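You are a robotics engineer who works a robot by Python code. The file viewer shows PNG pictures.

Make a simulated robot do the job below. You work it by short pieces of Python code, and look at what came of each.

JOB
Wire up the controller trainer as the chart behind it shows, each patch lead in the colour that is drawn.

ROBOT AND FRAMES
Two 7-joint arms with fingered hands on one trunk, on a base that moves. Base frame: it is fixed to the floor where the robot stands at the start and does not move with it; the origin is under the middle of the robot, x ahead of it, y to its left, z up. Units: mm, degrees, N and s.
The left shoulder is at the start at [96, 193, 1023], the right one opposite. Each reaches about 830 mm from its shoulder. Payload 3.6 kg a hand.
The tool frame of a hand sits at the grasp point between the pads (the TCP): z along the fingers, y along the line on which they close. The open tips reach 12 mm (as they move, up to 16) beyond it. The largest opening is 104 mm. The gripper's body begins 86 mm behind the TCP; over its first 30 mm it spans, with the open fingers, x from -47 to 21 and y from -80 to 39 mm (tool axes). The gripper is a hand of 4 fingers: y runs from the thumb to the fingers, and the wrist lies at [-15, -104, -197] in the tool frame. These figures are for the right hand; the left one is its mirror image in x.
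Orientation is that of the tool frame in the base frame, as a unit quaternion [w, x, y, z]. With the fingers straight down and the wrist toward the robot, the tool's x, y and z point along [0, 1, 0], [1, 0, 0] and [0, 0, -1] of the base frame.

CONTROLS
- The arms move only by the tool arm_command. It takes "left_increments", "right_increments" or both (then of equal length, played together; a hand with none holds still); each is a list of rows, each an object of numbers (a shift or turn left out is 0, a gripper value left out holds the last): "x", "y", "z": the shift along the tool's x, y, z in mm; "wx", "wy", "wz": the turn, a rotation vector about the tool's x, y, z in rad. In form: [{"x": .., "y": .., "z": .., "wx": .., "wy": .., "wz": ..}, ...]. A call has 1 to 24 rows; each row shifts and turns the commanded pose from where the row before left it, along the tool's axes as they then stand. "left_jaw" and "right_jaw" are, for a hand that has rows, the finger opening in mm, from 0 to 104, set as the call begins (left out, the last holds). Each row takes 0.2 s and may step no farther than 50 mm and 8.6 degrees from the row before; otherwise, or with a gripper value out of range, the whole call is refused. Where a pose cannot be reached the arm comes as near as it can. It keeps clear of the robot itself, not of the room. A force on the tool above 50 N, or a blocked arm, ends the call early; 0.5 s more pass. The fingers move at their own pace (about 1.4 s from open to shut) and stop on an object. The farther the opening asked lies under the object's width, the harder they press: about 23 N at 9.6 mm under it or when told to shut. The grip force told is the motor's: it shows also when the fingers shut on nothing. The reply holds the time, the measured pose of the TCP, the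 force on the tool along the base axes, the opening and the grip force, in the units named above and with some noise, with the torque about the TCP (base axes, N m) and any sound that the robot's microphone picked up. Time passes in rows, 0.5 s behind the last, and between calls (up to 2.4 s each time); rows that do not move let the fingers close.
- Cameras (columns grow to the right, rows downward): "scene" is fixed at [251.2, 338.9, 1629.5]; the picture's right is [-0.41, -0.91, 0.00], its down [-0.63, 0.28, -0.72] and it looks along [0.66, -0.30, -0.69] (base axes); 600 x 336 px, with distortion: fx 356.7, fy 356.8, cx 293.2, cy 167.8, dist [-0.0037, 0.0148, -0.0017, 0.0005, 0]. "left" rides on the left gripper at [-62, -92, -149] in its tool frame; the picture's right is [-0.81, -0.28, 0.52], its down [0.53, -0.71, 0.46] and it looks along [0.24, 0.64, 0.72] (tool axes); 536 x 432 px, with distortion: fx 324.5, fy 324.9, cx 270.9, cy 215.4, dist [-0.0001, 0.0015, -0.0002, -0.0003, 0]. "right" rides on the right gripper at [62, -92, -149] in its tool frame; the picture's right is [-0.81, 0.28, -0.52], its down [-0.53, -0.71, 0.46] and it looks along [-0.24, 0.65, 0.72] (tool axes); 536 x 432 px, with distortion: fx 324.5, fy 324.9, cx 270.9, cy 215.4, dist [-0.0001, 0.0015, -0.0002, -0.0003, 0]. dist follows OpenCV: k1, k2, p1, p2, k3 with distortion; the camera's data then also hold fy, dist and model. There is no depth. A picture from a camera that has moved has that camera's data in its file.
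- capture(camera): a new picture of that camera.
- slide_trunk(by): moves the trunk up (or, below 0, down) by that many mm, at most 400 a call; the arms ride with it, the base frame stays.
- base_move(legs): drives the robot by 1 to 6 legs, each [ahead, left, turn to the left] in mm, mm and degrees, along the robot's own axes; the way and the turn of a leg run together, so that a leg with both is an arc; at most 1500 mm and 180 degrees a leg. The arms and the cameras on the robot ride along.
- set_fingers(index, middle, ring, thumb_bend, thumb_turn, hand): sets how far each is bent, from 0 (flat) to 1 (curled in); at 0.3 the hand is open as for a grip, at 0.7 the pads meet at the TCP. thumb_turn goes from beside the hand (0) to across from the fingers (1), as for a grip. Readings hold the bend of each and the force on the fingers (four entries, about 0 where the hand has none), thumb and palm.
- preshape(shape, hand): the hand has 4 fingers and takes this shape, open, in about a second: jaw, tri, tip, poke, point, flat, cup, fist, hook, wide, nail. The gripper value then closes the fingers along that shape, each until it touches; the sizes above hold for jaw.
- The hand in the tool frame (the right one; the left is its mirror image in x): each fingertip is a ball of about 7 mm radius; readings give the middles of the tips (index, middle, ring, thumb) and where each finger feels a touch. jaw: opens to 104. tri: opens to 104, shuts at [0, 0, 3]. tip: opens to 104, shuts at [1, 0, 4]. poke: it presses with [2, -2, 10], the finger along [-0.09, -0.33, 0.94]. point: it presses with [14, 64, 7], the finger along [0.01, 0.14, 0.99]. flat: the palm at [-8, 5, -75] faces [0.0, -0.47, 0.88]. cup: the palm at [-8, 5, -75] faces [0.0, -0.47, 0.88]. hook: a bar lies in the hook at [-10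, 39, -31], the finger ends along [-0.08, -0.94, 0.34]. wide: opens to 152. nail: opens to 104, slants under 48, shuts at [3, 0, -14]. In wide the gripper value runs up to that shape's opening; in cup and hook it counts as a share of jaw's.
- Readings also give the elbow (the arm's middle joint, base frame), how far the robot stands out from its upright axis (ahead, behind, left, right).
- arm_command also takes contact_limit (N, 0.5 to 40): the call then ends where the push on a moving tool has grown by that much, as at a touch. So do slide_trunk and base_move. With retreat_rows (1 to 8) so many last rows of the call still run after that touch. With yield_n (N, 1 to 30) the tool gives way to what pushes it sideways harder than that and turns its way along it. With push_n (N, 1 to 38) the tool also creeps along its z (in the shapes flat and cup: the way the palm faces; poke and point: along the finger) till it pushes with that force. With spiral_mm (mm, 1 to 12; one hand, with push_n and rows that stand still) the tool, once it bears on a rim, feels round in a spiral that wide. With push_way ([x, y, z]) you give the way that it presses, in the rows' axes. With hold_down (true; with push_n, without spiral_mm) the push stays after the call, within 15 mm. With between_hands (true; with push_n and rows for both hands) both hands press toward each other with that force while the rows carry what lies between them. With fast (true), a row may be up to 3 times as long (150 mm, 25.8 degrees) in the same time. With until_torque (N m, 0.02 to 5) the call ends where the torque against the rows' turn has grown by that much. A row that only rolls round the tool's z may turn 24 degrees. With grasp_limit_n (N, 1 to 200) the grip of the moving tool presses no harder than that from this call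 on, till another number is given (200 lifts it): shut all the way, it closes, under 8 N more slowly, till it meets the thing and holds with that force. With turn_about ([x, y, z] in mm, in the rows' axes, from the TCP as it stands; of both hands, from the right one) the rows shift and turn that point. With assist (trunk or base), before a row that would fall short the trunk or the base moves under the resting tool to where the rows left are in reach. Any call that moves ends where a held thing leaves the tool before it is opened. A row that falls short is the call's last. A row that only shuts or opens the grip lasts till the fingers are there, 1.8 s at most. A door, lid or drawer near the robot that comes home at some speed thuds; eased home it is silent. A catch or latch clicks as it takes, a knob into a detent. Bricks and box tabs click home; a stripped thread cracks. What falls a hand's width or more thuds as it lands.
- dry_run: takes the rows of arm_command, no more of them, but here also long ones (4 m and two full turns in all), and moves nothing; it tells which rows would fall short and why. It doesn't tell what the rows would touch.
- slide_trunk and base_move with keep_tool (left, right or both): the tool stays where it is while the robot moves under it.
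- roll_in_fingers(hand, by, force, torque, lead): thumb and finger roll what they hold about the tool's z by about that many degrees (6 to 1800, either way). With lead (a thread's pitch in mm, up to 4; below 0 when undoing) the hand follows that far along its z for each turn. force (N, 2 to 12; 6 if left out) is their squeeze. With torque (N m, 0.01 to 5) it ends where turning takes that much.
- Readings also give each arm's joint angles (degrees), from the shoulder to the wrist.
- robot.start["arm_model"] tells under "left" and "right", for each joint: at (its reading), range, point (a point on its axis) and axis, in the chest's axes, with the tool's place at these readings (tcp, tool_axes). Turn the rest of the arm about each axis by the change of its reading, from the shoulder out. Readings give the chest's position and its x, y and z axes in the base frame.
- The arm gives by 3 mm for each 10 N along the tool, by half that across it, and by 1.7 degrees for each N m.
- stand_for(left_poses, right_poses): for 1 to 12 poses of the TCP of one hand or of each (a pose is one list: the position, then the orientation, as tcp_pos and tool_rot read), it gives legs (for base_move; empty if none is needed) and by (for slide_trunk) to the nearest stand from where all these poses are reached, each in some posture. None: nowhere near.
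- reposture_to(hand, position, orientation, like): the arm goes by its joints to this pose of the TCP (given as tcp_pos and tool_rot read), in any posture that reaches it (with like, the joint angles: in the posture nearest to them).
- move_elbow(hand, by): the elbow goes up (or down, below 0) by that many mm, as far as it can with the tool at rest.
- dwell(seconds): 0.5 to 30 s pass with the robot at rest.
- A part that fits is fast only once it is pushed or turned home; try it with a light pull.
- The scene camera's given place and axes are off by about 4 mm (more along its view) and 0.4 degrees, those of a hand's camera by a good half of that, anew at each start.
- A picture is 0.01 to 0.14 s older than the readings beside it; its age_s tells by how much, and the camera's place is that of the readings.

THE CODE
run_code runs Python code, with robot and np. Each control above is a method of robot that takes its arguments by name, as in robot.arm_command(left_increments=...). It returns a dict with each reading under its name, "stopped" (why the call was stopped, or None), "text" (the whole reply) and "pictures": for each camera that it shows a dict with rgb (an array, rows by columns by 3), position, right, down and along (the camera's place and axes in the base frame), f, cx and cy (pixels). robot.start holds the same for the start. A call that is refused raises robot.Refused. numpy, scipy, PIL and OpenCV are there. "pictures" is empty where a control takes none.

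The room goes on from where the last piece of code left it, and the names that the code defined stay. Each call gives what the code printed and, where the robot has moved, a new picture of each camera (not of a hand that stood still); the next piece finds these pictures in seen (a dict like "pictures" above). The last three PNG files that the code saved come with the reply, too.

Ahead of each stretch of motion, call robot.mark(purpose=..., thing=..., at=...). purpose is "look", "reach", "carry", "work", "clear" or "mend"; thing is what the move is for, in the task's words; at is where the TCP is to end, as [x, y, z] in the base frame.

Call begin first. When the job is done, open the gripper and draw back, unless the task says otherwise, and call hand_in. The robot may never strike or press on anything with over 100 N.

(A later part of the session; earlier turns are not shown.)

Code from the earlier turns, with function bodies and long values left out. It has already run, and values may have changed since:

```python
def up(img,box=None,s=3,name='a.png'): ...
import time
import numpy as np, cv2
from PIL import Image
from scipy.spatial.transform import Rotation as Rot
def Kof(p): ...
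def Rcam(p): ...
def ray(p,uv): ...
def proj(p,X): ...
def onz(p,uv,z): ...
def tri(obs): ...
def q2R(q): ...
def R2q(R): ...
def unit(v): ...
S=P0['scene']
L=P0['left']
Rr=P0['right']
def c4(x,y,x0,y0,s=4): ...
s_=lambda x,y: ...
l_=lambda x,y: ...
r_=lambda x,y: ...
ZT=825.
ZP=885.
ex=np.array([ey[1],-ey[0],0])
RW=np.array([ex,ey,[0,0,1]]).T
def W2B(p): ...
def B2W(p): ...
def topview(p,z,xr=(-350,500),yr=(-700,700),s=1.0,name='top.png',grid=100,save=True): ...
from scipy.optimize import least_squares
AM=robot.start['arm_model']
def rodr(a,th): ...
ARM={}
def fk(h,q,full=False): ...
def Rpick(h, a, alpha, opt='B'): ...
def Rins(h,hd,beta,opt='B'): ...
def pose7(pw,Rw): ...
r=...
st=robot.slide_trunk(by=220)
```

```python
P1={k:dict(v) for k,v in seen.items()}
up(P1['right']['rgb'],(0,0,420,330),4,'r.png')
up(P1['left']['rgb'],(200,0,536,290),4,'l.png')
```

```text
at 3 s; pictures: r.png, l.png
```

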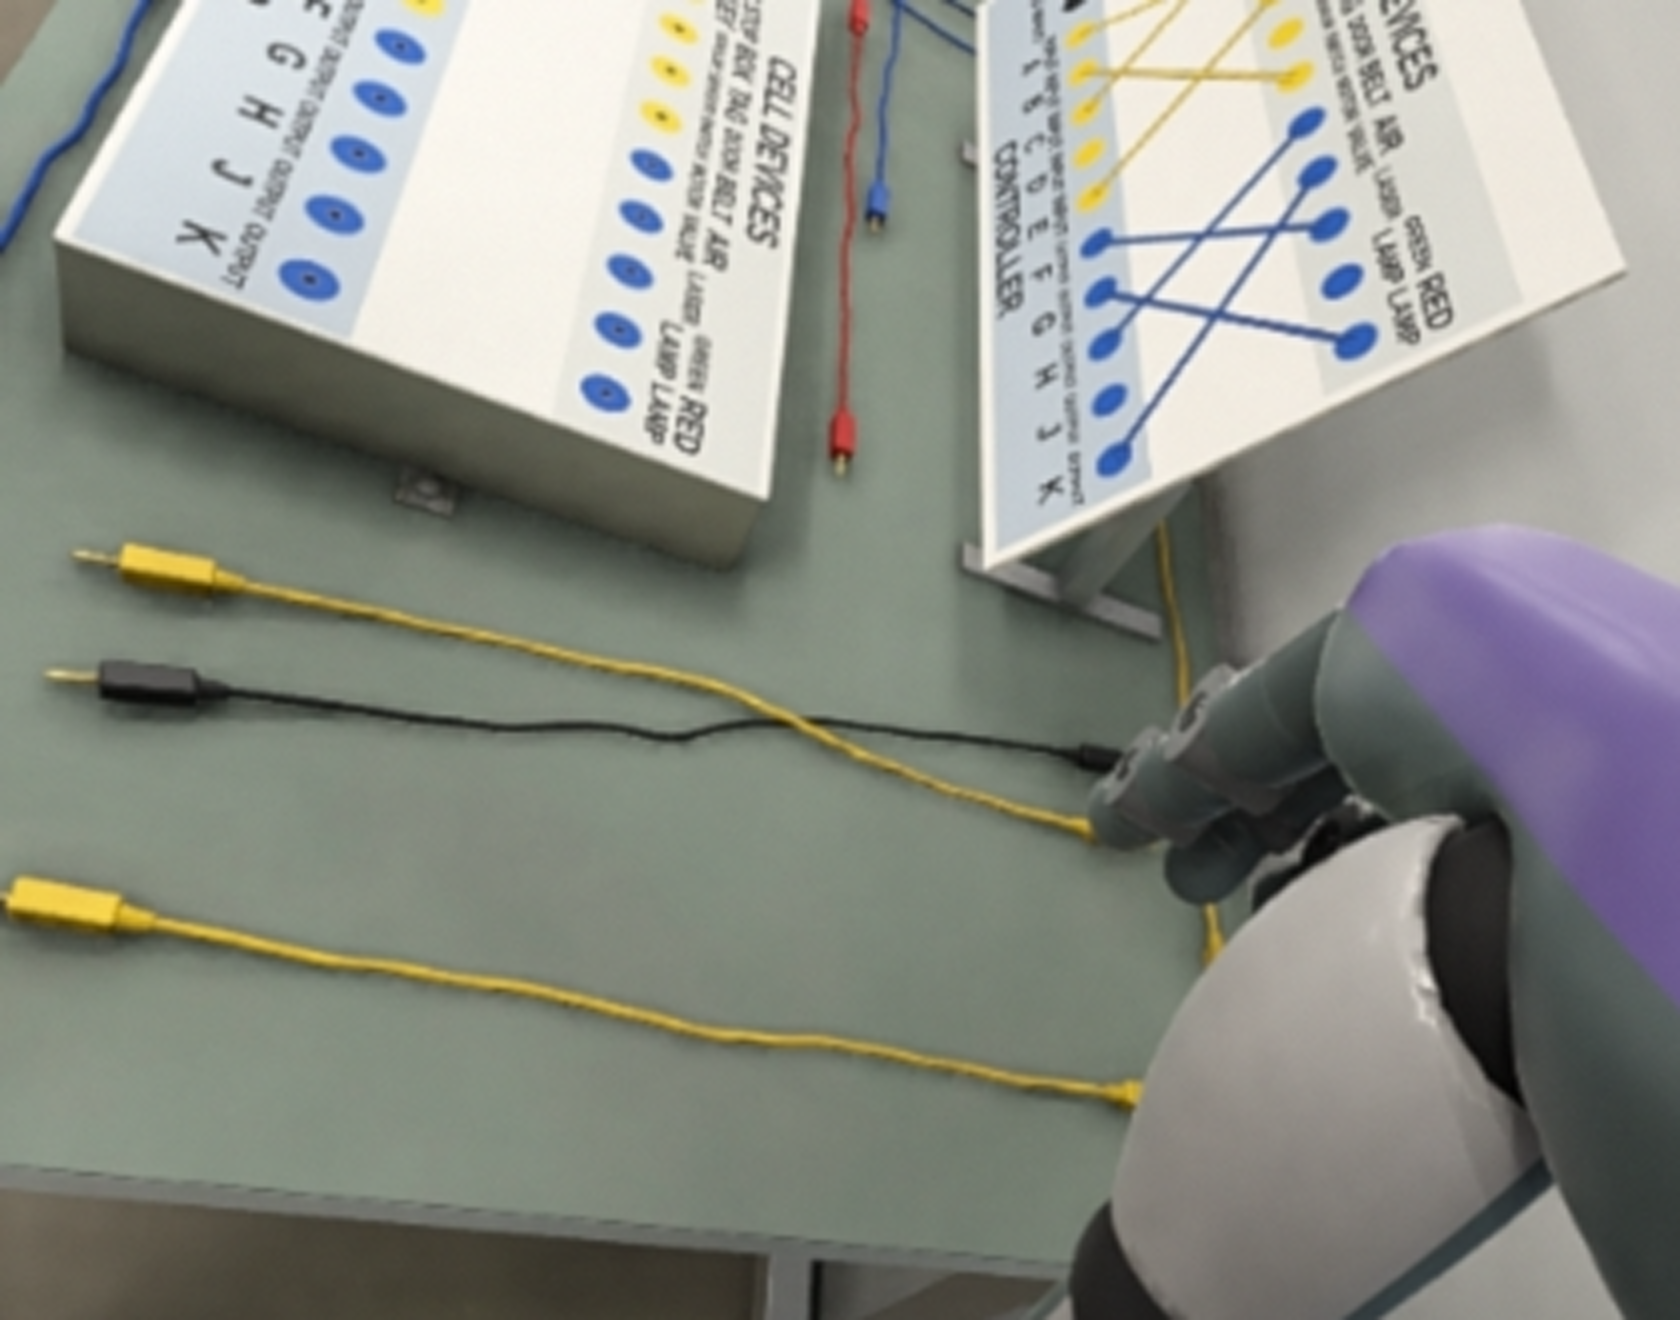

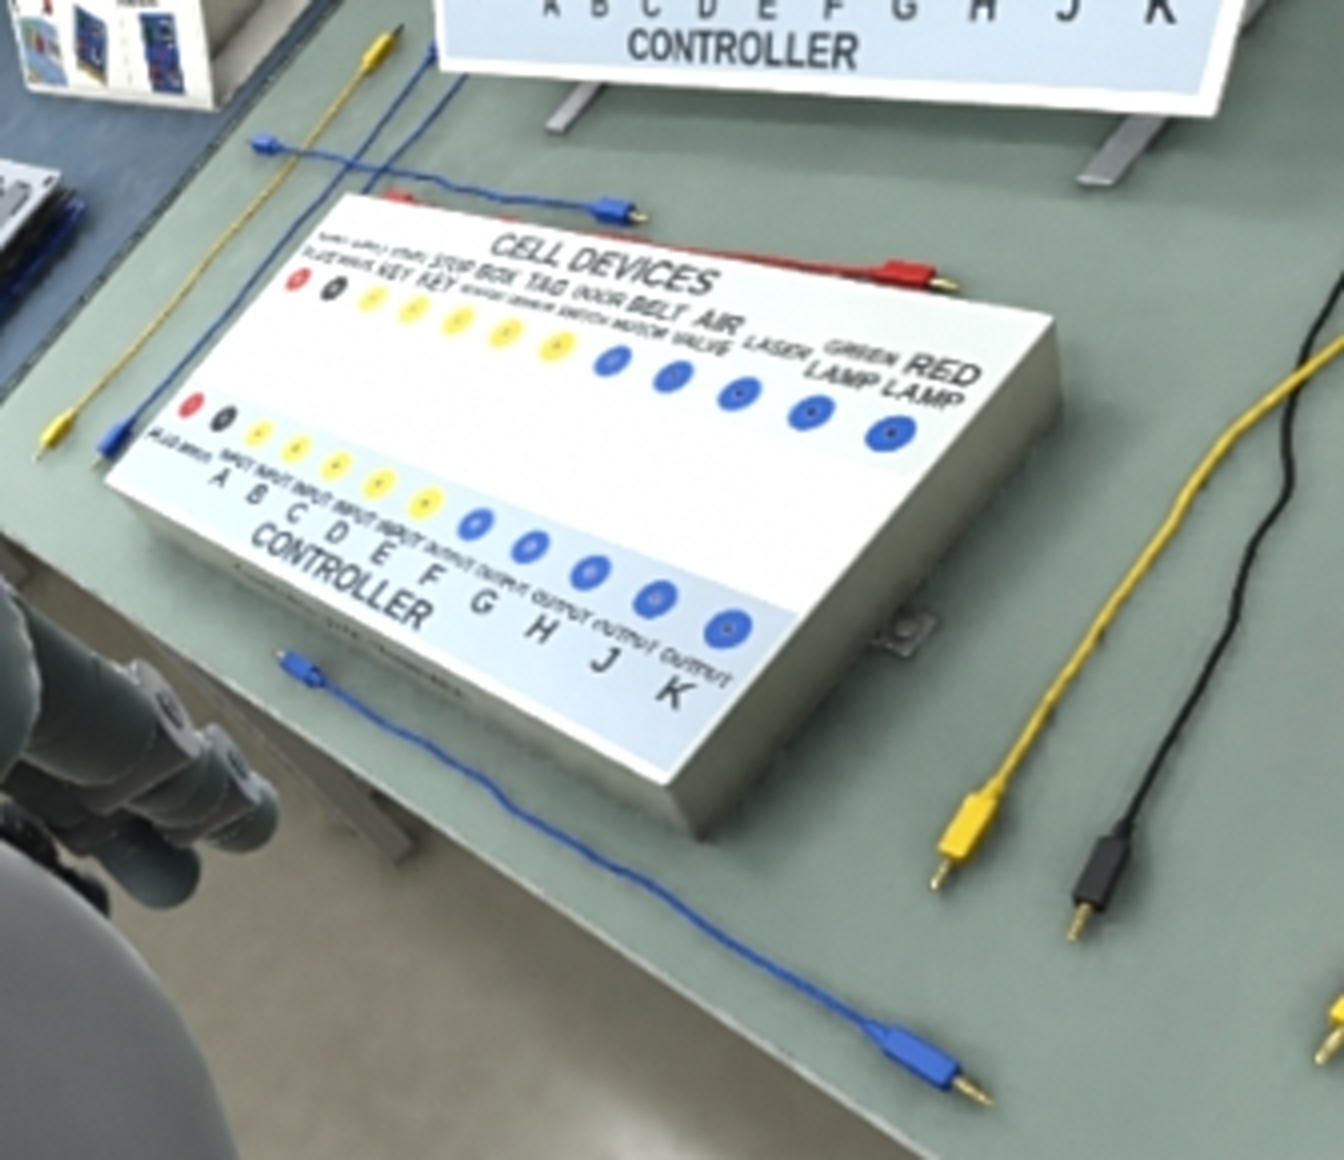

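```python
L1=P1['left'];R1=P1['right']
l1=lambda x,y:c4(x,y,200,0); r1=lambda x,y:c4(x,y,0,0); ch=lambda x,y:c4(x,y,235,0,6)
pts={'FRtop':[(S,s_(641,714)),(L,l_(670,460)),(L1,l1(668,786)),(R1,r1(55,239))],
'FRbot':[(S,s_(641,762)),(L,l_(732,565)),(L1,l1(699,838)),(R1,r1(66,349))],
'FLtop':[(S,s_(190,342)),(L,l_(92,250)),(L1,l1(104,480))],
'BRtop':[(S,s_(910,490)),(Rr,r_(970,103)),(L1,l1(1055,317)),(R1,r1(768,500))],
'BRbot':[(Rr,r_(903,232)),(R1,r1(736,570))],
'K':[(S,s_(696,620)),(L,l_(762,264)),(L1,l1(728,629)),(R1,r1(310,279))],
'T11':[(S,s_(814,525)),(L1,l1(891,433)),(R1,r1(605,392))],
'B0':[(S,s_(288,311)),(L,l_(190,153)),(L1,l1(190,404))],
'ytip':[(S,s_(792,823)),(L,l_(1028,578)),(Rr,r_(25,33)),(L1,l1(935,888)),(R1,r1(75,556))],
'ktip':[(S,s_(867,872)),(L,l_(1214,620)),(L1,l1(1072,938)),(R1,r1(47,678))],
'btip':[(S,s_(800,964)),(L,l_(1095,845)),(L1,l1(992,1102))],
'rtip':[(S,s_(856,440)),(Rr,r_(1024,152)),(L1,l1(957,287)),(R1,r1(840,473))],
'chartBR':[(S,s_(1004,407)),(Rr,r_(1240,238)),(L1,l1(1217,115)),(R1,r1(986,568))],
'chartBL':[(S,s_(546,150)),(L1,l1(440,70))],
'chartTR':[(S,ch(1025,362)),(R1,r1(1627,270))],
'footF':[(S,s_(936,412)),(Rr,r_(1168,275)),(L1,l1(1112,186)),(R1,r1(965,565))],
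'footB':[(Rr,r_(1393,399)),(R1,r1(1158,638))],
}
for k,o in pts.items():
    X,e=tri(o);print(k,B2W(X),e)
topview(R1,ZT+5,(-250,500),(-620,100),1.8,'top.png',50)
```

```text
FRtop [-126.7 -255.6  880.7] [5.1, 1.4, 3.2, 1.7]
FRbot [-126.  -251.8  822.5] [5.6, 1.7, 4.6, 1.3]
FLtop [-130.1  271.9  883.9] [6.2, 1.3, 6.8]
BRtop [ 149.  -254.8  880.7] [8.8, 1.4, 6.1, 1.5]
BRbot [ 153.4 -244.6  818.5] [0.8, 0.8]
K [ -48.8 -228.4  882.9] [6.5, 1.7, 4.2, 1.7]
T11 [  69.4 -228.9  883.9] [6.6, 5.4, 1.5]
B0 [-52.7 245.2 886.5] [7.1, 1.6, 7.2]
ytip [ -94.4 -356.9  828.3] [5.0, 1.4, 0.3, 3.3, 1.5]
ktip [ -87.3 -412.4  828.3] [5.5, 1.3, 3.9, 1.4]
btip [-151.8 -417.   801.1] [3.7, 2.8, 3.1]
rtip [ 203.3 -160.8  828. ] [6.9, 1.4, 5.4, 1.7]
chartBR [ 262.4 -256.5  888.2] [8.9, 2.5, 6.0, 2.4]
chartBL [219.4 222.4 924.2] [7.9, 7.9]
chartTR [ 412.3 -253.  1163.7] [5.5, 5.5]
footF [ 282.2 -188.3  822.9] [10.3, 0.8, 8.7, 1.8]
footB [ 420.8 -190.3  823.3] [1.2, 1.2]
at 3 s; pictures: top.png
```

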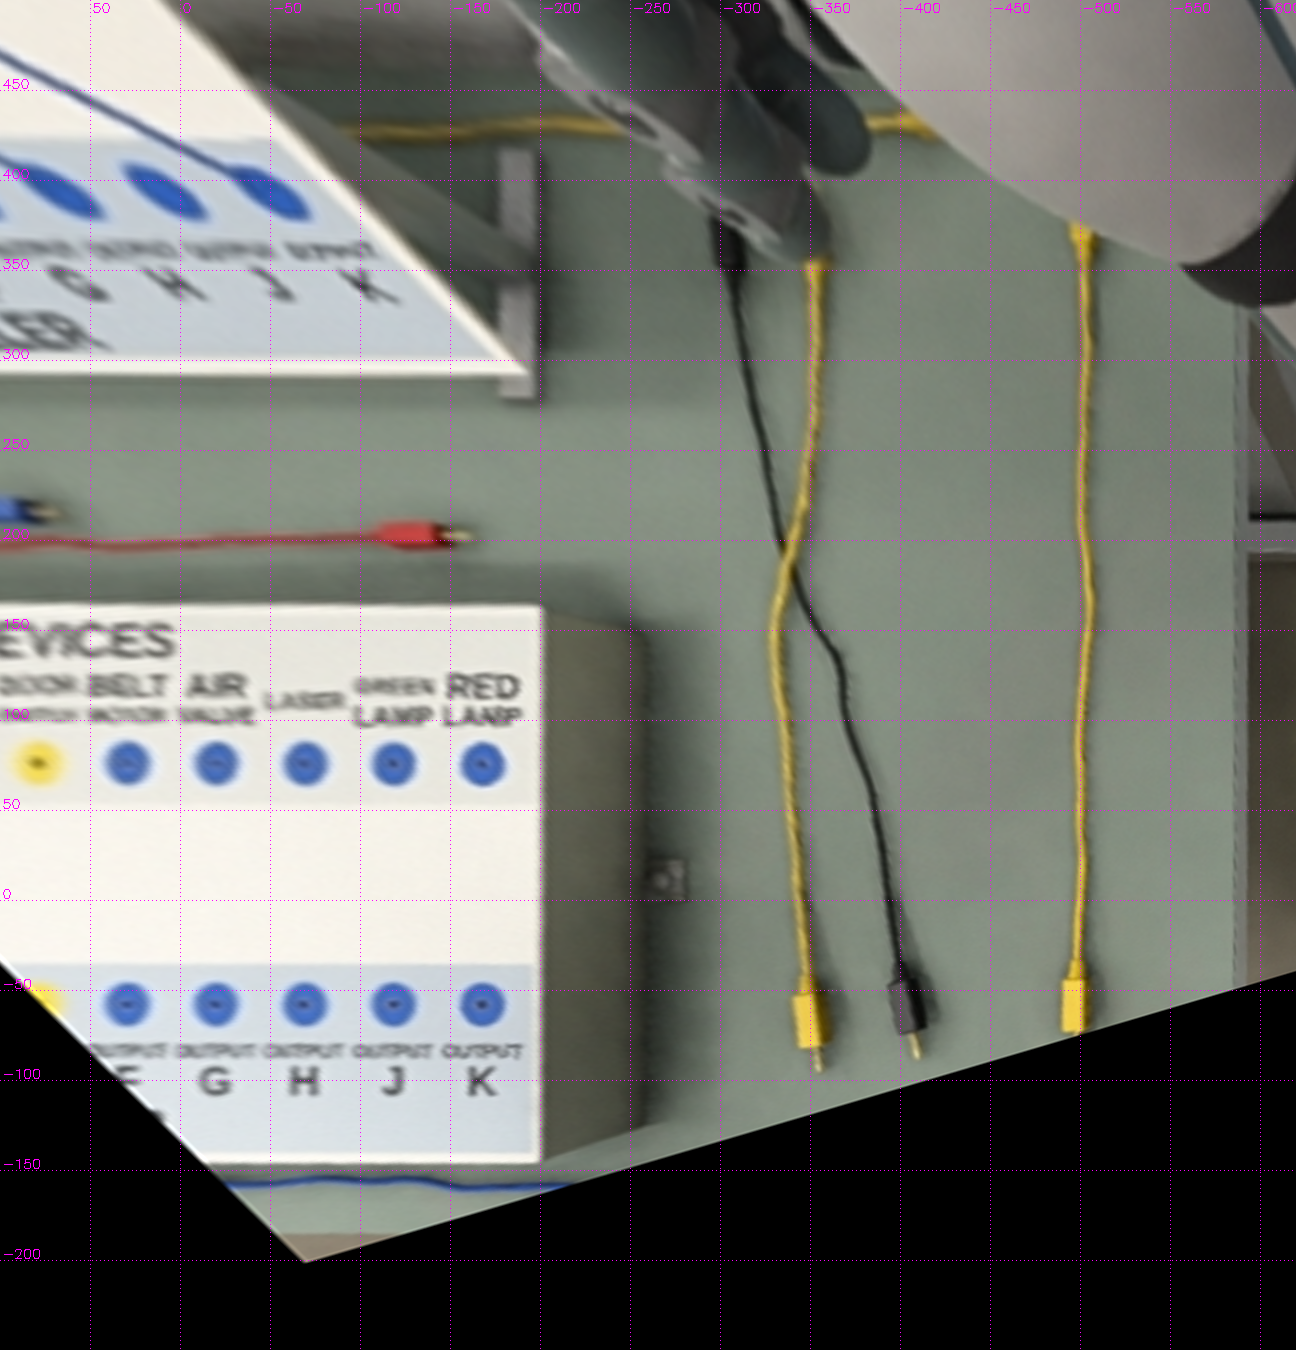

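```python
O=W2B([10,8,0]); ZT=822.5; ZP=882.5
YAW=np.degrees(np.arctan2(ex[1],ex[0]))
def base_w(st):
    x,y,hd=st['robot x, y, heading']; p=B2W([x,y,0]); return np.array([p[0],p[1],hd-YAW])
def leg(p0,p1):
    th=np.radians(p1[2]-p0[2]);a=np.radians(p0[2]);d=np.array(p1[:2],float)-p0[:2]
    d=np.array([[np.cos(a),np.sin(a)],[-np.sin(a),np.cos(a)]])@d
    if abs(th)>1e-6:
        V=np.array([[np.sin(th),-(1-np.cos(th))],[1-np.cos(th),np.sin(th)]])/th; d=np.linalg.solve(V,d)
    return [float(d[0]),float(d[1]),float(np.degrees(th))]
b0=base_w(st);print(b0)
via=np.array([-600,-760,32.]);goal=np.array([-560,-175,0.])
legs=[leg(b0,via),leg(via,goal)];print(legs)
robot.mark(purpose="reach",thing="blue lead in front of the trainer",at=[float(v) for v in W2B([-80,-380,1182])])
st=robot.base_move(legs=legs)
print(st['text']);print(base_w(st))
```

```text
[ -262.8 -1029.2    67.7]
[[-11.965029052263208, 438.3688976939221, -35.675564363989295], [202.31761121971286, 558.5437438205, -32.0]]
time: 12.5
left_tcp_pos: [1091.0, 221.8, 1234.4]
left_tool_rot: [0.0, 0.982, 0.187, 0.0]
left_ft_force: [-0.3, -0.2, 0.3]
left_wrist_torque: [-0.01, -0.02, 0.03]
left_gripper_width: 103.4
left_grasp_force: 0.0
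left_shape: jaw
left_bend: [0.3, 0.3, 0.3, 0.3, 0.97]
left_finger forces: [0.0, 0.0, 0.0, 0.0, 0.1, 0.1]
left_fingertips: [[-5.5, 57.9, 3.3], [10.3, 58.3, 4.0], [28.0, 60.7, 0.0], [0.5, -59.3, 2.3]]
left_joint angles: [96.1, 47.4, -30.7, 109.1, 62.7, -113.6, 38.3]
left_elbow: [1161.8, 491.2, 1208.5]
right_tcp_pos: [658.2, 67.6, 1183.5]
right_tool_rot: [0.0, 0.982, 0.189, 0.0]
right_ft_force: [-0.4, -0.6, -0.2]
right_wrist_torque: [0.0, -0.01, 0.02]
right_gripper_width: 103.6
right_grasp_force: 0.0
right_shape: jaw
right_bend: [0.3, 0.3, 0.3, 0.3, 0.97]
right_finger forces: [0.1, 0.1, 0.0, 0.1, 0.1, 0.1]
right_fingertips: [[4.9, 58.3, 3.5], [-11.2, 58.9, 4.1], [-28.1, 58.5, 1.2], [0.3, -59.5, 1.7]]
right_joint angles: [99.5, 54.3, -47.8, 119.8, -112.6, 102.5, -127.1]
right_elbow: [364.8, 197.3, 1226.4]
trunk travel left (down, up): [-469.0, 67.0]
robot x, y, heading: [675.2, 585.7, -68.3]
stands out: [570.0, 260.0, 491.0, 510.0]
chest position: [686.5, 560.1, 1249.8]
chest axes: [[0.3474, -0.8694, -0.3513], [0.9287, 0.3709, 0.0005], [0.1299, -0.3265, 0.9362]]
[-549.2 -183.2   -0.5]
at 13 s; pictures: scene, right, left
```

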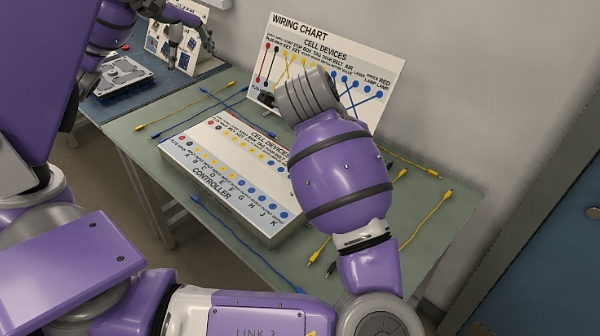

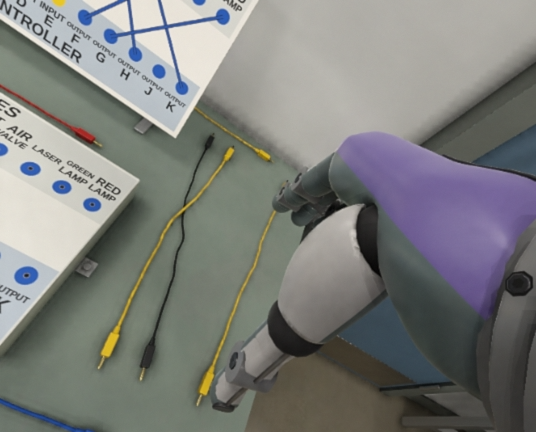

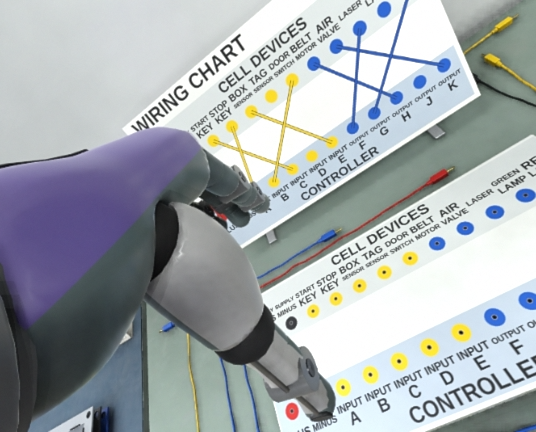

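```python
P2={k:dict(v) for k,v in seen.items()}; st2=st
up(P2['left']['rgb'],(120,0,490,250),4,'l.png')
robot.mark(purpose="reach",thing="plugs of the blue lead",at=[float(v) for v in W2B([-170,-390,830])])
st=robot.preshape(shape='tip',hand='right')
st=robot.preshape(shape='tip',hand='left')
for h in('left','right'): print(h,st[h+'_bend'],st[h+'_fingertips'],st[h+'_gripper_width'])
```

```text
left [0.31, 0.9, 0.92, 0.3, 0.97] [[-0.7, 57.9, 2.8], [9.7, -3.7, -42.4], [24.3, -7.2, -49.2], [0.5, -59.3, 2.3]] 103.2
right [0.3, 0.93, 0.95, 0.3, 0.97] [[1.0, 57.9, 1.8], [-9.3, -3.7, -46.1], [-24.3, -6.8, -55.1], [-0.3, -60.5, 0.9]] 103.7
at 14 s; pictures: scene, l.png
```

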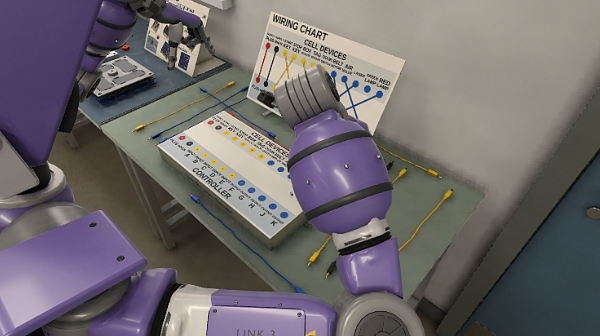

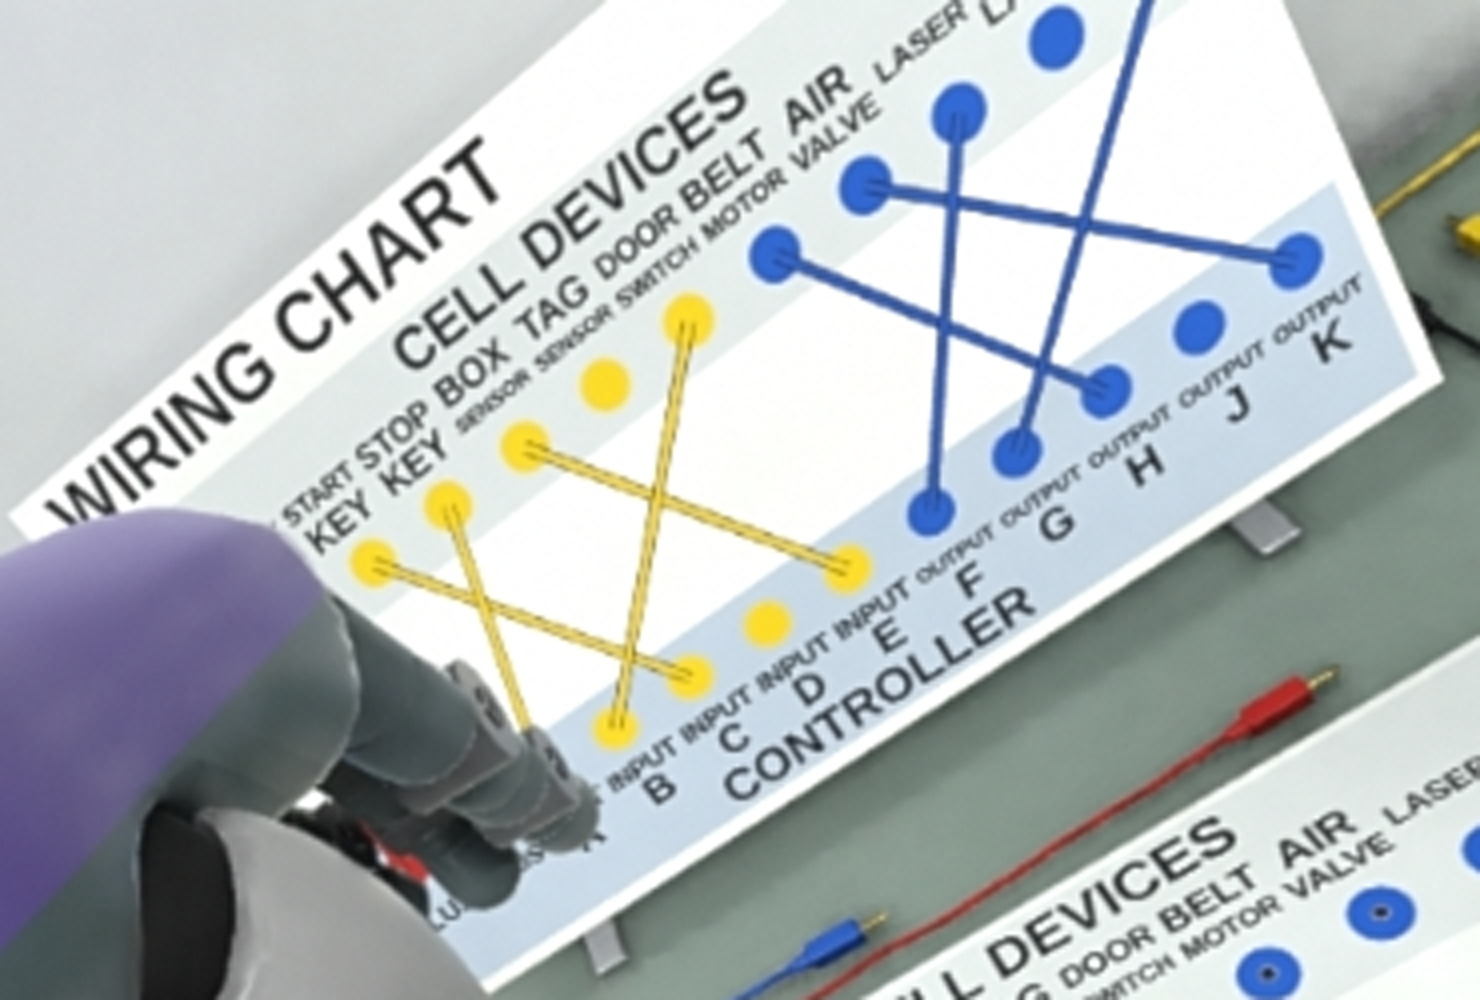

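```python
PITCH=43.0;ROWX=58.5;RR=10.7
COL=['r','k']+['y']*5+['b']*5
def sock(n): 
    i=int(n[1:]); return np.array([ROWX if n[0]=='T' else -ROWX,(5.5-i)*PITCH,ZP])
NAMES=[r+str(i) for r in 'TB' for i in range(12)]
def camW(p):
    c=dict(p);c['pos']=B2W(p['position']);R=RW.T@Rcam(p);u,_,vt=np.linalg.svd(R);c['R']=u@vt;return c
def pj(c,X):
    X=np.array(X,float);cc=(X-c['pos'])@c['R'];zz=np.maximum(cc[...,2],1e-3)
    x=cc[...,0]/zz;y=cc[...,1]/zz;r2=np.minimum(x*x+y*y,9);k1,k2,p1,p2,k3=c['dist'];f=1+k1*r2+k2*r2*r2
    return np.stack([c['f']*(x*f+2*p1*x*y+p2*(r2+2*x*x))+c['cx'],c['fy']*(y*f+p1*(r2+2*y*y)+2*p2*x*y)+c['cy']],-1)
def rays(c,uv):
    uv=np.array(uv,float);n=cv2.undistortPoints(uv.reshape(-1,1,2),Kof(c),np.array(c['dist'],float))[:,0]
    d=np.c_[n,np.ones(len(n))]@c['R'].T;d/=np.linalg.norm(d,axis=1)[:,None];return d.reshape(uv.shape[:-1]+(3,))
def hitz(c,uv,z):
    d=rays(c,uv);return c['pos']+d*((z-c['pos'][2])/d[...,2:3])
def samp(c,uv,img=None):
    img=c['rgb'] if img is None else img
    sh=uv.shape[:-1];u=uv.reshape(-1,sh[-1],2).astype('f4')
    o=cv2.remap(img.astype('f4'),u[...,0],u[...,1],cv2.INTER_LINEAR,borderMode=cv2.BORDER_CONSTANT,borderValue=0)
    return o.reshape(sh+o.shape[2:])
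def iscol(rgb,k):
    r,g,b=rgb[...,0],rgb[...,1],rgb[...,2]
    if k=='b': return (b>r+45)&(b>g+25)
    if k=='y': return (r>b+45)&(g>b+35)&(r>120)
    if k=='r': return (r>g+50)&(r>b+50)
    return (rgb.max(-1)<125)
def topw(c,z,xr,yr,s=2.,grid=50,name='top.png'):
    xs=np.arange(xr[1],xr[0],-1/s); ys=np.arange(yr[1],yr[0],-1/s);X,Y=np.meshgrid(xs,ys,indexing='ij')
    uv=pj(c,np.stack([X,Y,np.full_like(X,z)],-1)).astype('f4')
    im=cv2.remap(c['rgb'],uv[...,0],uv[...,1],cv2.INTER_CUBIC)
    if grid:
        for gx in range(int(np.ceil(xr[0]/grid))*grid,int(xr[1]),grid):
            r=int(round((xr[1]-gx)*s))
            if r<im.shape[0]: im[r,::4]=(255,0,255); cv2.putText(im,str(gx),(2,r-2),0,0.45,(255,0,255),1)
        for gy in range(int(np.ceil(yr[0]/grid))*grid,int(yr[1])+1,grid):
            r=int(round((yr[1]-gy)*s))
            if r<im.shape[1]: im[::4,r]=(255,0,255); cv2.putText(im,str(gy),(r+2,12),0,0.45,(255,0,255),1)
    if name: Image.fromarray(im).save(name)
    return im
def coarse(c,rng=20):
    im=topw(c,ZP,(-110,110),(-290,290),1.,0,None).astype('f4');sc=0
    for k in 'byr':
        m=iscol(im,k).astype('f4');t=np.zeros((220-2*rng,580-2*rng),'f4')
        for n in NAMES:
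            if COL[int(n[1:])]==k:
                s=sock(n);cv2.circle(t,(int(round(290-s[1]-rng)),int(round(110-s[0]-rng))),15,-0.7,-1);cv2.circle(t,(int(round(290-s[1]-rng)),int(round(110-s[0]-rng))),11,1,-1)
        sc=sc+cv2.matchTemplate(m,t,cv2.TM_CCORR)
    i,j=np.unravel_index(np.argmax(sc),sc.shape);return np.array([rng-i,rng-j,0.]),sc.max()
def ring_edges(c,skip=()):
    out=[];an=np.linspace(0,2*np.pi,32,endpoint=False);rr=np.arange(6.5,15.6,0.25)
    H,Wd=c['rgb'].shape[:2]
    for n in NAMES:
        if n in skip: continue
        s=sock(n);k=COL[int(n[1:])]
        if (s-c['pos'])@c['R'][:,2]<30: continue
        X=s+np.stack([np.cos(an)[:,None]*rr,np.sin(an)[:,None]*rr,np.zeros((32,len(rr)))],-1)
        uv=pj(c,X);ok=(uv[...,0].min(1)>1)&(uv[...,0].max(1)<Wd-2)&(uv[...,1].min(1)>1)&(uv[...,1].max(1)<H-2)
        if ok.sum()<8: continue
        v=samp(c,uv);ins=v[:,:4].mean(1);ou=v[:,-4:].mean(1)
        ok&=iscol(ins,k)&(ou.min(1)>120)&(ou.max(1)-ou.min(1)<55)
        pts=[]
        for a in np.where(ok)[0]:
            d=ou[a]-ins[a];t=(v[a]-ins[a])@d/(d@d);j=np.argmax(t>0.5)
            if j<2 or (t[j:]<0.4).any(): continue
            f=(0.5-t[j-1])/(t[j]-t[j-1]);pts.append(uv[a,j-1]*(1-f)+uv[a,j]*f)
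        if len(pts)>=10: out.append((n,np.array(pts)))
    return out
def moved(c,x):
    d=dict(c);d['pos']=c['pos']+x[:3];d['R']=Rot.from_rotvec(x[3:6]*1e-3).as_matrix()@c['R'];return d
def ring_res(c,E,dr):
    res=[]
    for n,pts in E:
        s=sock(n);X=hitz(c,pts,ZP);u=X-s;r=np.linalg.norm(u,axis=1);u/=r[:,None]
        g=np.linalg.norm(pj(c,s+u*(RR+.5))-pj(c,s+u*(RR-.5)),axis=1)
        res.append((r-RR)*g-dr['rkyb'.index(COL[int(n[1:])])])
    return np.concatenate(res)
def pnp(c,skip=(),docoarse=True,sp=8.,sr=10.):
    c0=c
    if docoarse:
        sh,sc=coarse(c);c=moved(c,np.r_[-sh,0,0,0])
    x=np.r_[c['pos']-c0['pos'],np.zeros(7)]
    for it in range(3):
        E=ring_edges(moved(c0,x),skip)
        if len(E)<2: return None
        f=lambda x:np.r_[ring_res(moved(c0,x),E,x[6:]),x[:3]/sp*0.5,x[3:6]/sr*0.5,x[6:]*0.5]
        r=least_squares(f,x,loss='soft_l1',f_scale=0.3);x=r.x
    c=moved(c0,x);c['E']=E;c['x']=x;c['rms']=np.sqrt(np.mean(ring_res(c,E,x[6:])**2));return c
np.set_printoptions(precision=2,suppress=True,linewidth=170)
CS={}
for nm,p in [('S',S),('L0',L),('L1',L1),('R1',R1),('L2',P2['left']),('R2',P2['right'])]:
    c=pnp(camW(p));CS[nm]=c
    print(nm,None if c is None else (len(c['E']),c['x'],round(c['rms'],2)))
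```

```text
S (24, array([  7.58,   1.84, -10.95,   6.6 ,  -3.83,  -1.22,   0.01,   0.04,   0.04,   0.  ]), np.float64(0.09))
L0 (22, array([ 5.09,  7.97, -9.64,  4.72,  0.67, -0.04, -0.03, -0.  , -0.04, -0.03]), np.float64(0.14))
L1 (24, array([  4.86,   6.94, -15.9 ,   3.05,   4.06,  -0.33,  -0.05,  -0.06,  -0.05,  -0.07]), np.float64(0.11))
R1 (13, array([-0.82,  9.  , -9.31, -1.23, -1.09,  1.64,  0.  ,  0.  , -0.06, -0.09]), np.float64(0.09))
L2 (18, array([ -1.33,  -9.82, -11.96,   0.  ,   4.72,  12.67,  -0.1 ,  -0.06,  -0.09,  -0.03]), np.float64(0.1))
R2 (4, array([-0.51, -5.09, -6.75,  1.06,  5.13, 15.78,  0.  ,  0.  ,  0.  , -0.01]), np.float64(0.1))
at 14 s; pictures: none, as the robot has not moved
```

```python
# observations: (camera name, stand id, picture dict (base frame), ring edges)
OBS=[('scene',0,S,CS['S']['E']),('left',0,L,CS['L0']['E']),('left',0,L1,CS['L1']['E']),('right',0,R1,CS['R1']['E']),('left',1,P2['left'],CS['L2']['E']),('right',1,P2['right'],CS['R2']['E'])]
CAL={k:np.zeros(6) for k in('left','right','scene')}   # offsets in the camera's own axes: mm, mrad
STAND={0:np.r_[O[:2],YAW],1:np.r_[O[:2],YAW]}
def Rz(deg): a=np.radians(deg);return np.array([[np.cos(a),-np.sin(a),0],[np.sin(a),np.cos(a),0],[0,0,1]])
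def camS(p,cal,sd):
    R=Rcam(p);u,_,vt=np.linalg.svd(R);R=u@vt
    pos=np.array(p['position'])+R@cal[:3];R=R@Rot.from_rotvec(cal[3:]*1e-3).as_matrix()
    Rw=Rz(sd[2]);c=dict(p);c['pos']=(pos-np.r_[sd[:2],0])@Rw;c['R']=Rw.T@R;return c
def bundle(OBS,free_geo=True,pn=(0.6,1.5)):
    global PITCH,ROWX,RR,ZP
    sids=sorted({o[1] for o in OBS});n=len(OBS);g0=np.array([PITCH,ROWX,RR,ZP])
    def unpack(x):
        cal={k:x[4+6*i:10+6*i] for i,k in enumerate(('left','right','scene'))}
        sd={s:x[22+3*i:25+3*i] for i,s in enumerate(sids)};k=22+3*len(sids)
        return x[:4],cal,sd,x[k:].reshape(n,6)
    def f(x):
        global PITCH,ROWX,RR,ZP
        g,cal,sd,nz=unpack(x);PITCH,ROWX,RR,ZP=g;res=[]
        for (cn,s,p,E),e in zip(OBS,nz):
            c=moved(camS(p,cal[cn],sd[s]),e);res.append(ring_res(c,[(a,b[::2]) for a,b in E],np.zeros(4))/0.3)
        pr=[cal[k]/np.r_[[2.0]*3,[3.5]*3] for k in('left','right')]+[cal['scene']/np.r_[4,4,7,6,6,6]]
        return np.concatenate(res+pr+[(nz/np.r_[[pn[0]]*3,[pn[1]]*3]).ravel(),(g-g0)*(0.01 if free_geo else 100)])
    x0=np.r_[g0,CAL['left'],CAL['right'],CAL['scene'],np.concatenate([STAND[s] for s in sids]),np.zeros(6*n)]
    r=least_squares(f,x0,x_scale='jac',max_nfev=15);f(r.x);g,cal,sd,nz=unpack(r.x)
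    CAL.update(cal);STAND.update(sd)
    sig=np.sqrt(np.diag(np.linalg.inv(r.jac.T@r.jac)))
    print('geo',g,sig[:4]);print(cal);print(sig[4:16]);print(sd);print(nz)
t=time.time();bundle(OBS);print(time.time()-t)
```

```text
geo [ 43.92  59.96  10.85 882.36] [0.16 0.22 0.04 2.18]
{'left': array([ 0.37,  1.13,  3.03,  1.28, -1.81,  1.16]), 'right': array([ 1.81, -0.29, -1.82, -1.21, -0.91, -2.2 ]), 'scene': array([ 1.5 , -0.24, -8.26,  6.96,  1.28,  1.24])}
[1.45 1.45 1.45 1.46 1.35 1.79 1.51 1.48 1.47 1.71 1.69 1.96]
{0: array([1059.36,  147.63,  -67.75]), 1: array([1064.42,  141.1 ,  -68.53])}
[[-0.01 -0.05  0.05  0.3  -0.32 -0.11]
 [ 0.02  0.19  0.16  1.23 -0.77 -0.17]
 [-0.48 -0.15 -0.65 -1.25  2.22 -0.36]
 [ 0.46  0.01  0.02 -0.76 -1.08  0.14]
 [ 0.23 -0.35  0.23 -1.02 -0.89  0.4 ]
 [-0.23  0.35  0.19  1.09  0.08  0.11]]
17.121108531951904
at 14 s; pictures: none, as the robot has not moved
```

```python
PITCH=44.;ROWX=60.;RR=10.87;ZP=882.4;ZT=822.4
SID=1
def setframe():
    global O,RW,YAW
    sd=STAND[SID];O=np.r_[sd[:2],0];YAW=sd[2];RW=Rz(YAW)
setframe()
def cam(name,p=None):
    c=camS(seen[name] if p is None else p,CAL[name],STAND[SID if name!='scene' else 0]);c['name']=name;c['p']=dict(seen[name] if p is None else p);return c
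def tcp(h,s=None):
    s=s or st;return B2W(s[h+'_tcp_pos']),RW.T@q2R(s[h+'_tool_rot'])
def ang(R1,R2): return np.degrees(np.linalg.norm(Rot.from_matrix(R1.T@R2).as_rotvec()))
def dense(wps,rnd=40,n=400):
    # wps: list of (p,R); polyline with rounded corners; returns dense samples and cost in rows
    P=[];Q=[]
    for (p0,R0),(p1,R1) in zip(wps[:-1],wps[1:]):
        p0=np.array(p0,float);p1=np.array(p1,float)
        m=max(2,int(max(np.linalg.norm(p1-p0),ang(R0,R1)*5)));w=Rot.from_matrix(R0.T@R1).as_rotvec()
        t=np.linspace(0,1,m,endpoint=False)
        P+=list(p0+(p1-p0)*t[:,None]);Q+=list((Rot.from_matrix(R0)*Rot.from_rotvec(t[:,None]*w)).as_quat())
    P.append(np.array(wps[-1][0],float));Q.append(Rot.from_matrix(wps[-1][1]).as_quat())
    P=np.array(P);Q=np.array(Q)
    for i in range(1,len(Q)):
        if Q[i]@Q[i-1]<0: Q[i]*=-1
    if len(wps)>2 and rnd:
        P2_=P.copy();Q2=Q.copy();N=len(P)
        for i in range(N):
            k=min(rnd,i,N-1-i);P2_[i]=P[i-k:i+k+1].mean(0);Q2[i]=Q[i-k:i+k+1].mean(0)
        P=P2_;Q=Q2/np.linalg.norm(Q2,axis=1)[:,None]
    return P,Q
def cost(P,Q,v,w):
    dl=np.linalg.norm(np.diff(P,axis=0),axis=1);da=np.degrees(2*np.arccos(np.clip(np.abs((Q[1:]*Q[:-1]).sum(1)),0,1)))
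    return np.r_[0,np.cumsum(np.maximum(np.maximum(dl/v,da/w),1e-9))]
def profile(N,ease=(2,3)):
    v=np.ones(N)
    for i in range(N): v[i]=min(1,(i+1)/(ease[0]+1),(N-i)/(ease[1]+1))
    return np.r_[0,np.cumsum(v)]
def sample(P,Q,C,N,ease):
    s=profile(N,ease);s=s/s[-1]*C[-1]
    p=np.stack([np.interp(s,C,P[:,i]) for i in range(3)],1);q=np.stack([np.interp(s,C,Q[:,i]) for i in range(4)],1)
    return p,Rot.from_quat(q).as_matrix()
def torows(p,R):
    rows=[]
    for i in range(len(p)-1):
        d=R[i].T@(p[i+1]-p[i]);w=Rot.from_matrix(R[i].T@R[i+1]).as_rotvec()
        rows.append(dict(x=float(d[0]),y=float(d[1]),z=float(d[2]),wx=float(w[0]),wy=float(w[1]),wz=float(w[2])))
    return rows
def plan(left=None,right=None,v=46,w=8.2,rnd=40,ease=(1,2),N=None):
    D={}
    for h,wp in(('left',left),('right',right)):
        if wp is not None:
            s0=tcp(h);wp=[s0]+list(wp)
            for i in range(1,len(wp)):
                if wp[i][1] is None: wp[i]=(wp[i][0],wp[i-1][1])
            P,Q=dense(wp,rnd);D[h]=(P,Q,cost(P,Q,v,w))
    need=max(d[2][-1] for d in D.values())
    if N is None:
        N=1
        while profile(N,ease)[-1]/np.diff(profile(N,ease)).max()<need: N+=1
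    out={'N':N}
    for h,(P,Q,C) in D.items():
        p,R=sample(P,Q,C,N,ease);out[h]=torows(p,R);out[h+'_path']=(p,R)
    return out
def dry(pl):
    kw={}
    for h in('left','right'):
        if h in pl:
            p,R=pl[h+'_path']
            if len(p)>25:
                ix=np.round(np.linspace(0,len(p)-1,25)).astype(int);p=p[ix];R=R[ix]
            kw[h+'_increments']=torows(p,R)
    r=robot.dry_run(**kw);print('dry N=%d:'%pl['N'],r['text']);return r
LOG=[]
def brief(hs=('left','right')):
    for h in hs:
        p,R=tcp(h);print(h,'p',p.round(1),'F',(RW.T@np.array(st[h+'_ft_force'])).round(1),'w',st[h+'_gripper_width'],'g',st[h+'_grasp_force'],'q',np.round(st[h+'_joint angles']).astype(int))
def run(pl,hold=0,quiet=False,**kw):
    global st
    hs=[h for h in('left','right') if h in pl];N=pl['N']+hold
    k=int(np.ceil(N/24));sz=int(np.ceil(N/k))
    for i in range(0,N,sz):
        a={h+'_increments':(pl[h]+[dict(x=0.)]*hold)[i:i+sz] for h in hs}
        st=robot.arm_command(**a,**kw);LOG.append((SID,st))
        if st['stopped']: print('STOPPED',st['stopped']);break
    extra=[l for l in st['text'].split('\n') if not any(l.startswith(x) for x in('time','left_tcp','left_tool','left_ft','left_wrist','left_grip','left_grasp','left_shape','left_bend','left_finger f','left_fingertips','left_joint','left_elbow','right_tcp','right_tool','right_ft','right_wrist','right_grip','right_grasp','right_shape','right_bend','right_finger f','right_fingertips','right_joint','right_elbow','trunk','robot x','stands','chest'))]
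    if extra: print(extra)
    if not quiet:
        brief(hs)
        for h in hs:
            p,R=tcp(h);print('  err',(p-pl[h+'_path'][0][-1]).round(1),round(ang(R,pl[h+'_path'][1][-1]),2),'t',st['time'])
    return st
def mark(purpose,thing,pw): robot.mark(purpose=purpose,thing=thing,at=[float(round(v,1)) for v in W2B(pw)])
brief();print(base_w(st))
cS=cam('scene',S)
for nm,uv in dict(bRtip=s_(800,964),bLtip=s_(318,537)).items(): print(nm,hitz(cS,uv,ZT+6))
cL=camS(L,CAL['left'],STAND[0]);cL1=camS(L1,CAL['left'],STAND[0])
print(hitz(cL,l_(1095,845),ZT+6),hitz(cL1,l1(992,1102),ZT+6),hitz(cL1,l1(279,655),ZT+6),hitz(cL,l_(732,565),ZT),hitz(cL,l_(670,460),ZP))
topw(cL,ZT+7,(-230,-40),(-460,-250),6,10,'top.png')
Ra=Rpick('left',[0,-1,0],45,'A');Rb=Rins('right',[1,0,0],42,'A')
pl=plan(left=[([-178,-340,900],Ra)],right=[([-200,-560,1100],Rb)]);dry(pl)
```

```text
left p [ -65.7   55.7 1233.7] F [-0.6 -0.3 -0.4] w 103.2 g 0.0 q [  96   47  -31  109   63 -114   38]
right p [ -81.  -404.1 1183.4] F [ 0.2 -0.1 -0.3] w 103.7 g 0.2 q [ 100   54  -48  120 -113  102 -127]
[-556.14 -199.28    0.23]
bRtip [-172.94 -437.41  828.4 ]
bLtip [-171.11   55.61  828.4 ]
[-172.05 -441.36  828.4 ] [-170.07 -440.26  828.4 ] [-168.     56.92  828.4 ] [-137.81 -267.24  822.4 ] [-139.76 -272.92  882.4 ]
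dry N=14: right hand would fall short: row 6, 7, 8, 9, 10, 11, 12, 13, 14 (row 6: joint 7 at its end (1 is at the shoulder); short by 3.0 mm and 1.0 degrees; another posture of the arm reaches the last pose; with assist the robot looks for a place from which the rows are in reach)
left fingertips at the last pose, as now bent (base frame): [[700.0, 126.0, 899.0], [714.0, 198.0, 923.0], [729.0, 207.0, 918.0], [659.0, 235.0, 899.0]]
right fingertips at the last pose, as now bent (base frame): [[524.0, 143.0, 1098.0], [458.0, 144.0, 1141.0], [457.0, 136.0, 1158.0], [415.0, 99.0, 1098.0]]
at 14 s; pictures: scene, top.png
```

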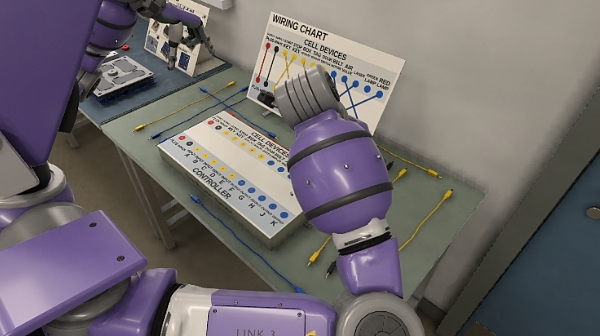

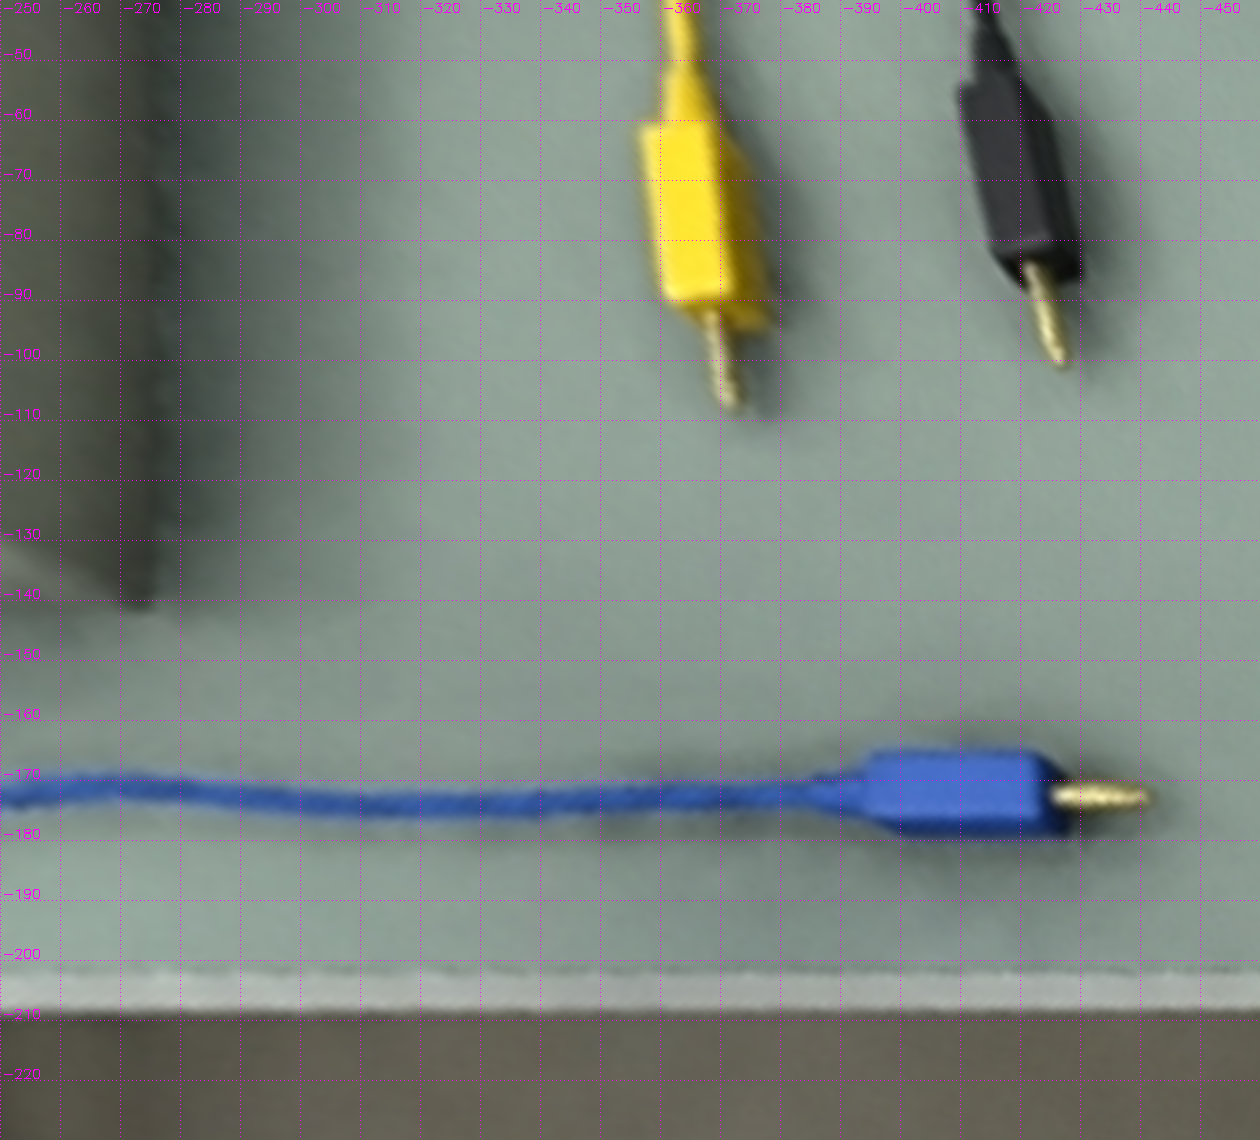

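```python
def chest(s=None):
    s=s or st;R=np.array(s['chest axes']).T;u,_,vt=np.linalg.svd(R);return B2W(s['chest position']),RW.T@(u@vt)
def chest_at(bx,by,hd=0.,z=None):
    c,R=chest();b=base_w(st);Ro=Rz(hd-b[2]);c=Ro@(c-np.r_[b[:2],0])+np.r_[bx,by,0];R=Ro@R
    if z is not None:
        t0=np.degrees(np.arcsin(-R[2,0]));t=np.interp(z,[1036,1249,1315],[36.8,20.6,15.6]);x=np.interp(z,[1036,1249,1315],[80,30.5,12])
        R=Rz(hd)@Rot.from_euler('y',t,degrees=True).as_matrix();c=np.r_[bx,by,z]+Rz(hd)@np.array([x,0,0])
    return c,R
def ik(h,p,R,q0,ch=None,iters=60,nullq=None,gain=0.0):
    c,Rc=ch or chest();pt=Rc.T@(np.array(p,float)-c);Rt=Rc.T@R;q=np.array(q0,float);rng=ARM[h]['rng']
    for it in range(iters):
        pp,RR_,ps,axs=fk(h,q,True);e=np.r_[(pt-pp)/300,Rot.from_matrix(Rt@RR_.T).as_rotvec()]
        if np.linalg.norm(e)<2e-4 and (gain==0 or it>25): break
        J=np.r_[np.cross(axs,pp-ps).T/300,axs.T];Ji=J.T@np.linalg.inv(J@J.T+1e-3*np.eye(6));dq=Ji@e
        if gain:
            mid=rng.mean(1);half=(rng[:,1]-rng[:,0])/2;g=-((q-mid)/half)**5 if nullq is None else np.radians(nullq-q)
            dq=dq+(np.eye(7)-np.linalg.pinv(J)@J)@g*gain*(it<25)
        dq*=min(1,0.35/np.abs(dq).max());q=np.clip(q+np.degrees(dq),rng[:,0],rng[:,1])
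    pp,RR_,ps,axs=fk(h,q,True)
    return q,np.linalg.norm(pt-pp)+3*ang(Rt,RR_),np.min(np.minimum(q-rng[:,0],rng[:,1]-q)),c+ps@Rc.T
def study(h,p,R,ch=None,nm=''):
    for q0 in([60,40,-30,90,60,-60,40],[60,40,-30,90,-100,60,-120],[60,40,-30,90,100,60,120],[60,40,-30,90,-60,-60,-40]):
        q,e,m,ps=ik(h,p,R,q0,ch,gain=0.5)
        if e<2: print(nm,h,q.round().astype(int),'margin %d'%m,'elbow',ps[3].round())
    print()
study('right',[60,-242,905],Rins('right',[1,0,0],42,'A'),nm='T11')
study('right',[-175,-150,860],Rins('right',[1,0,0],42,'A'),nm='air')
study('right',[-80,-365,830],Rpick('right',[-1,0,0],45,'A'),nm='nearY2')
study('right',[195,295,830],Rpick('right',[0,1,0],45,'A'),chest_at(-450,350),nm='red')
study('left',[-172,-405,830],Rpick('left',[0,-1,0],45,'A'),nm='Bf')
study('left',[-172,-150,1300],Rpick('left',[0,-1,0],45,'A'),nm='high')
study('left',[-60,-110,905],Rins('left',[1,0,0],42,'A'),nm='B8')
```

```text
T11 right [ 70  31 -60  84  62 -38 -64] margin 53 elbow [-286. -529. 1070.]
T11 right [ 110   29 -125   84 -156    5 -163] margin 8 elbow [-224. -522. 1225.]
T11 right [ 59  23 -41  84  55 -49 -74] margin 46 elbow [-307. -496. 1026.]

air right [ 43  31 -68 123   7 -53 -23] margin 21 elbow [-388. -528.  987.]
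air right [ 25  20 -48 123  12 -57 -49] margin 21 elbow [-463. -480.  945.]


red right [ 62  16 -36  50  76 -36   7] margin 39 elbow [-185.   88. 1029.]
red right [  68   22  -56   50  -88   28 -172] margin 0 elbow [-172.   66. 1051.]
red right [  92   23 -118   50   23   13  127] margin 28 elbow [-125.   62. 1133.]
red right [ 57   4  -6  50  53 -49  -2] margin 26 elbow [-195.  139. 1009.]

Bf left [ 34   5 -60  96  -6 -47  84] margin 27 elbow [-422.   -6.  942.]
Bf left [ 31   3 -56  96  -6 -46  79] margin 25 elbow [-437.  -15.  938.]
Bf left [ 30   2 -54  96  -5 -46  75] margin 24 elbow [-445.  -21.  936.]

high left [115  56 -50 132  89 -75  96] margin 12 elbow [-321.  241. 1275.]
high left [117  57 -53 132 -90  73 -84] margin 12 elbow [-327.  245. 1282.]
high left [ -4 121  59 132 104 -41  92] margin 12 elbow [-423.  248. 1403.]

B8 left [ 55  49 -57 114  48 -39 -48] margin 29 elbow [-370.  213. 1068.]
B8 left [ 102   51 -115  114 -164   20 -171] margin 0 elbow [-299.  221. 1198.]
B8 left [ 40  37 -34 114  49 -52 -64] margin 29 elbow [-404.  170. 1006.]
at 14 s; pictures: none, as the robot has not moved
```

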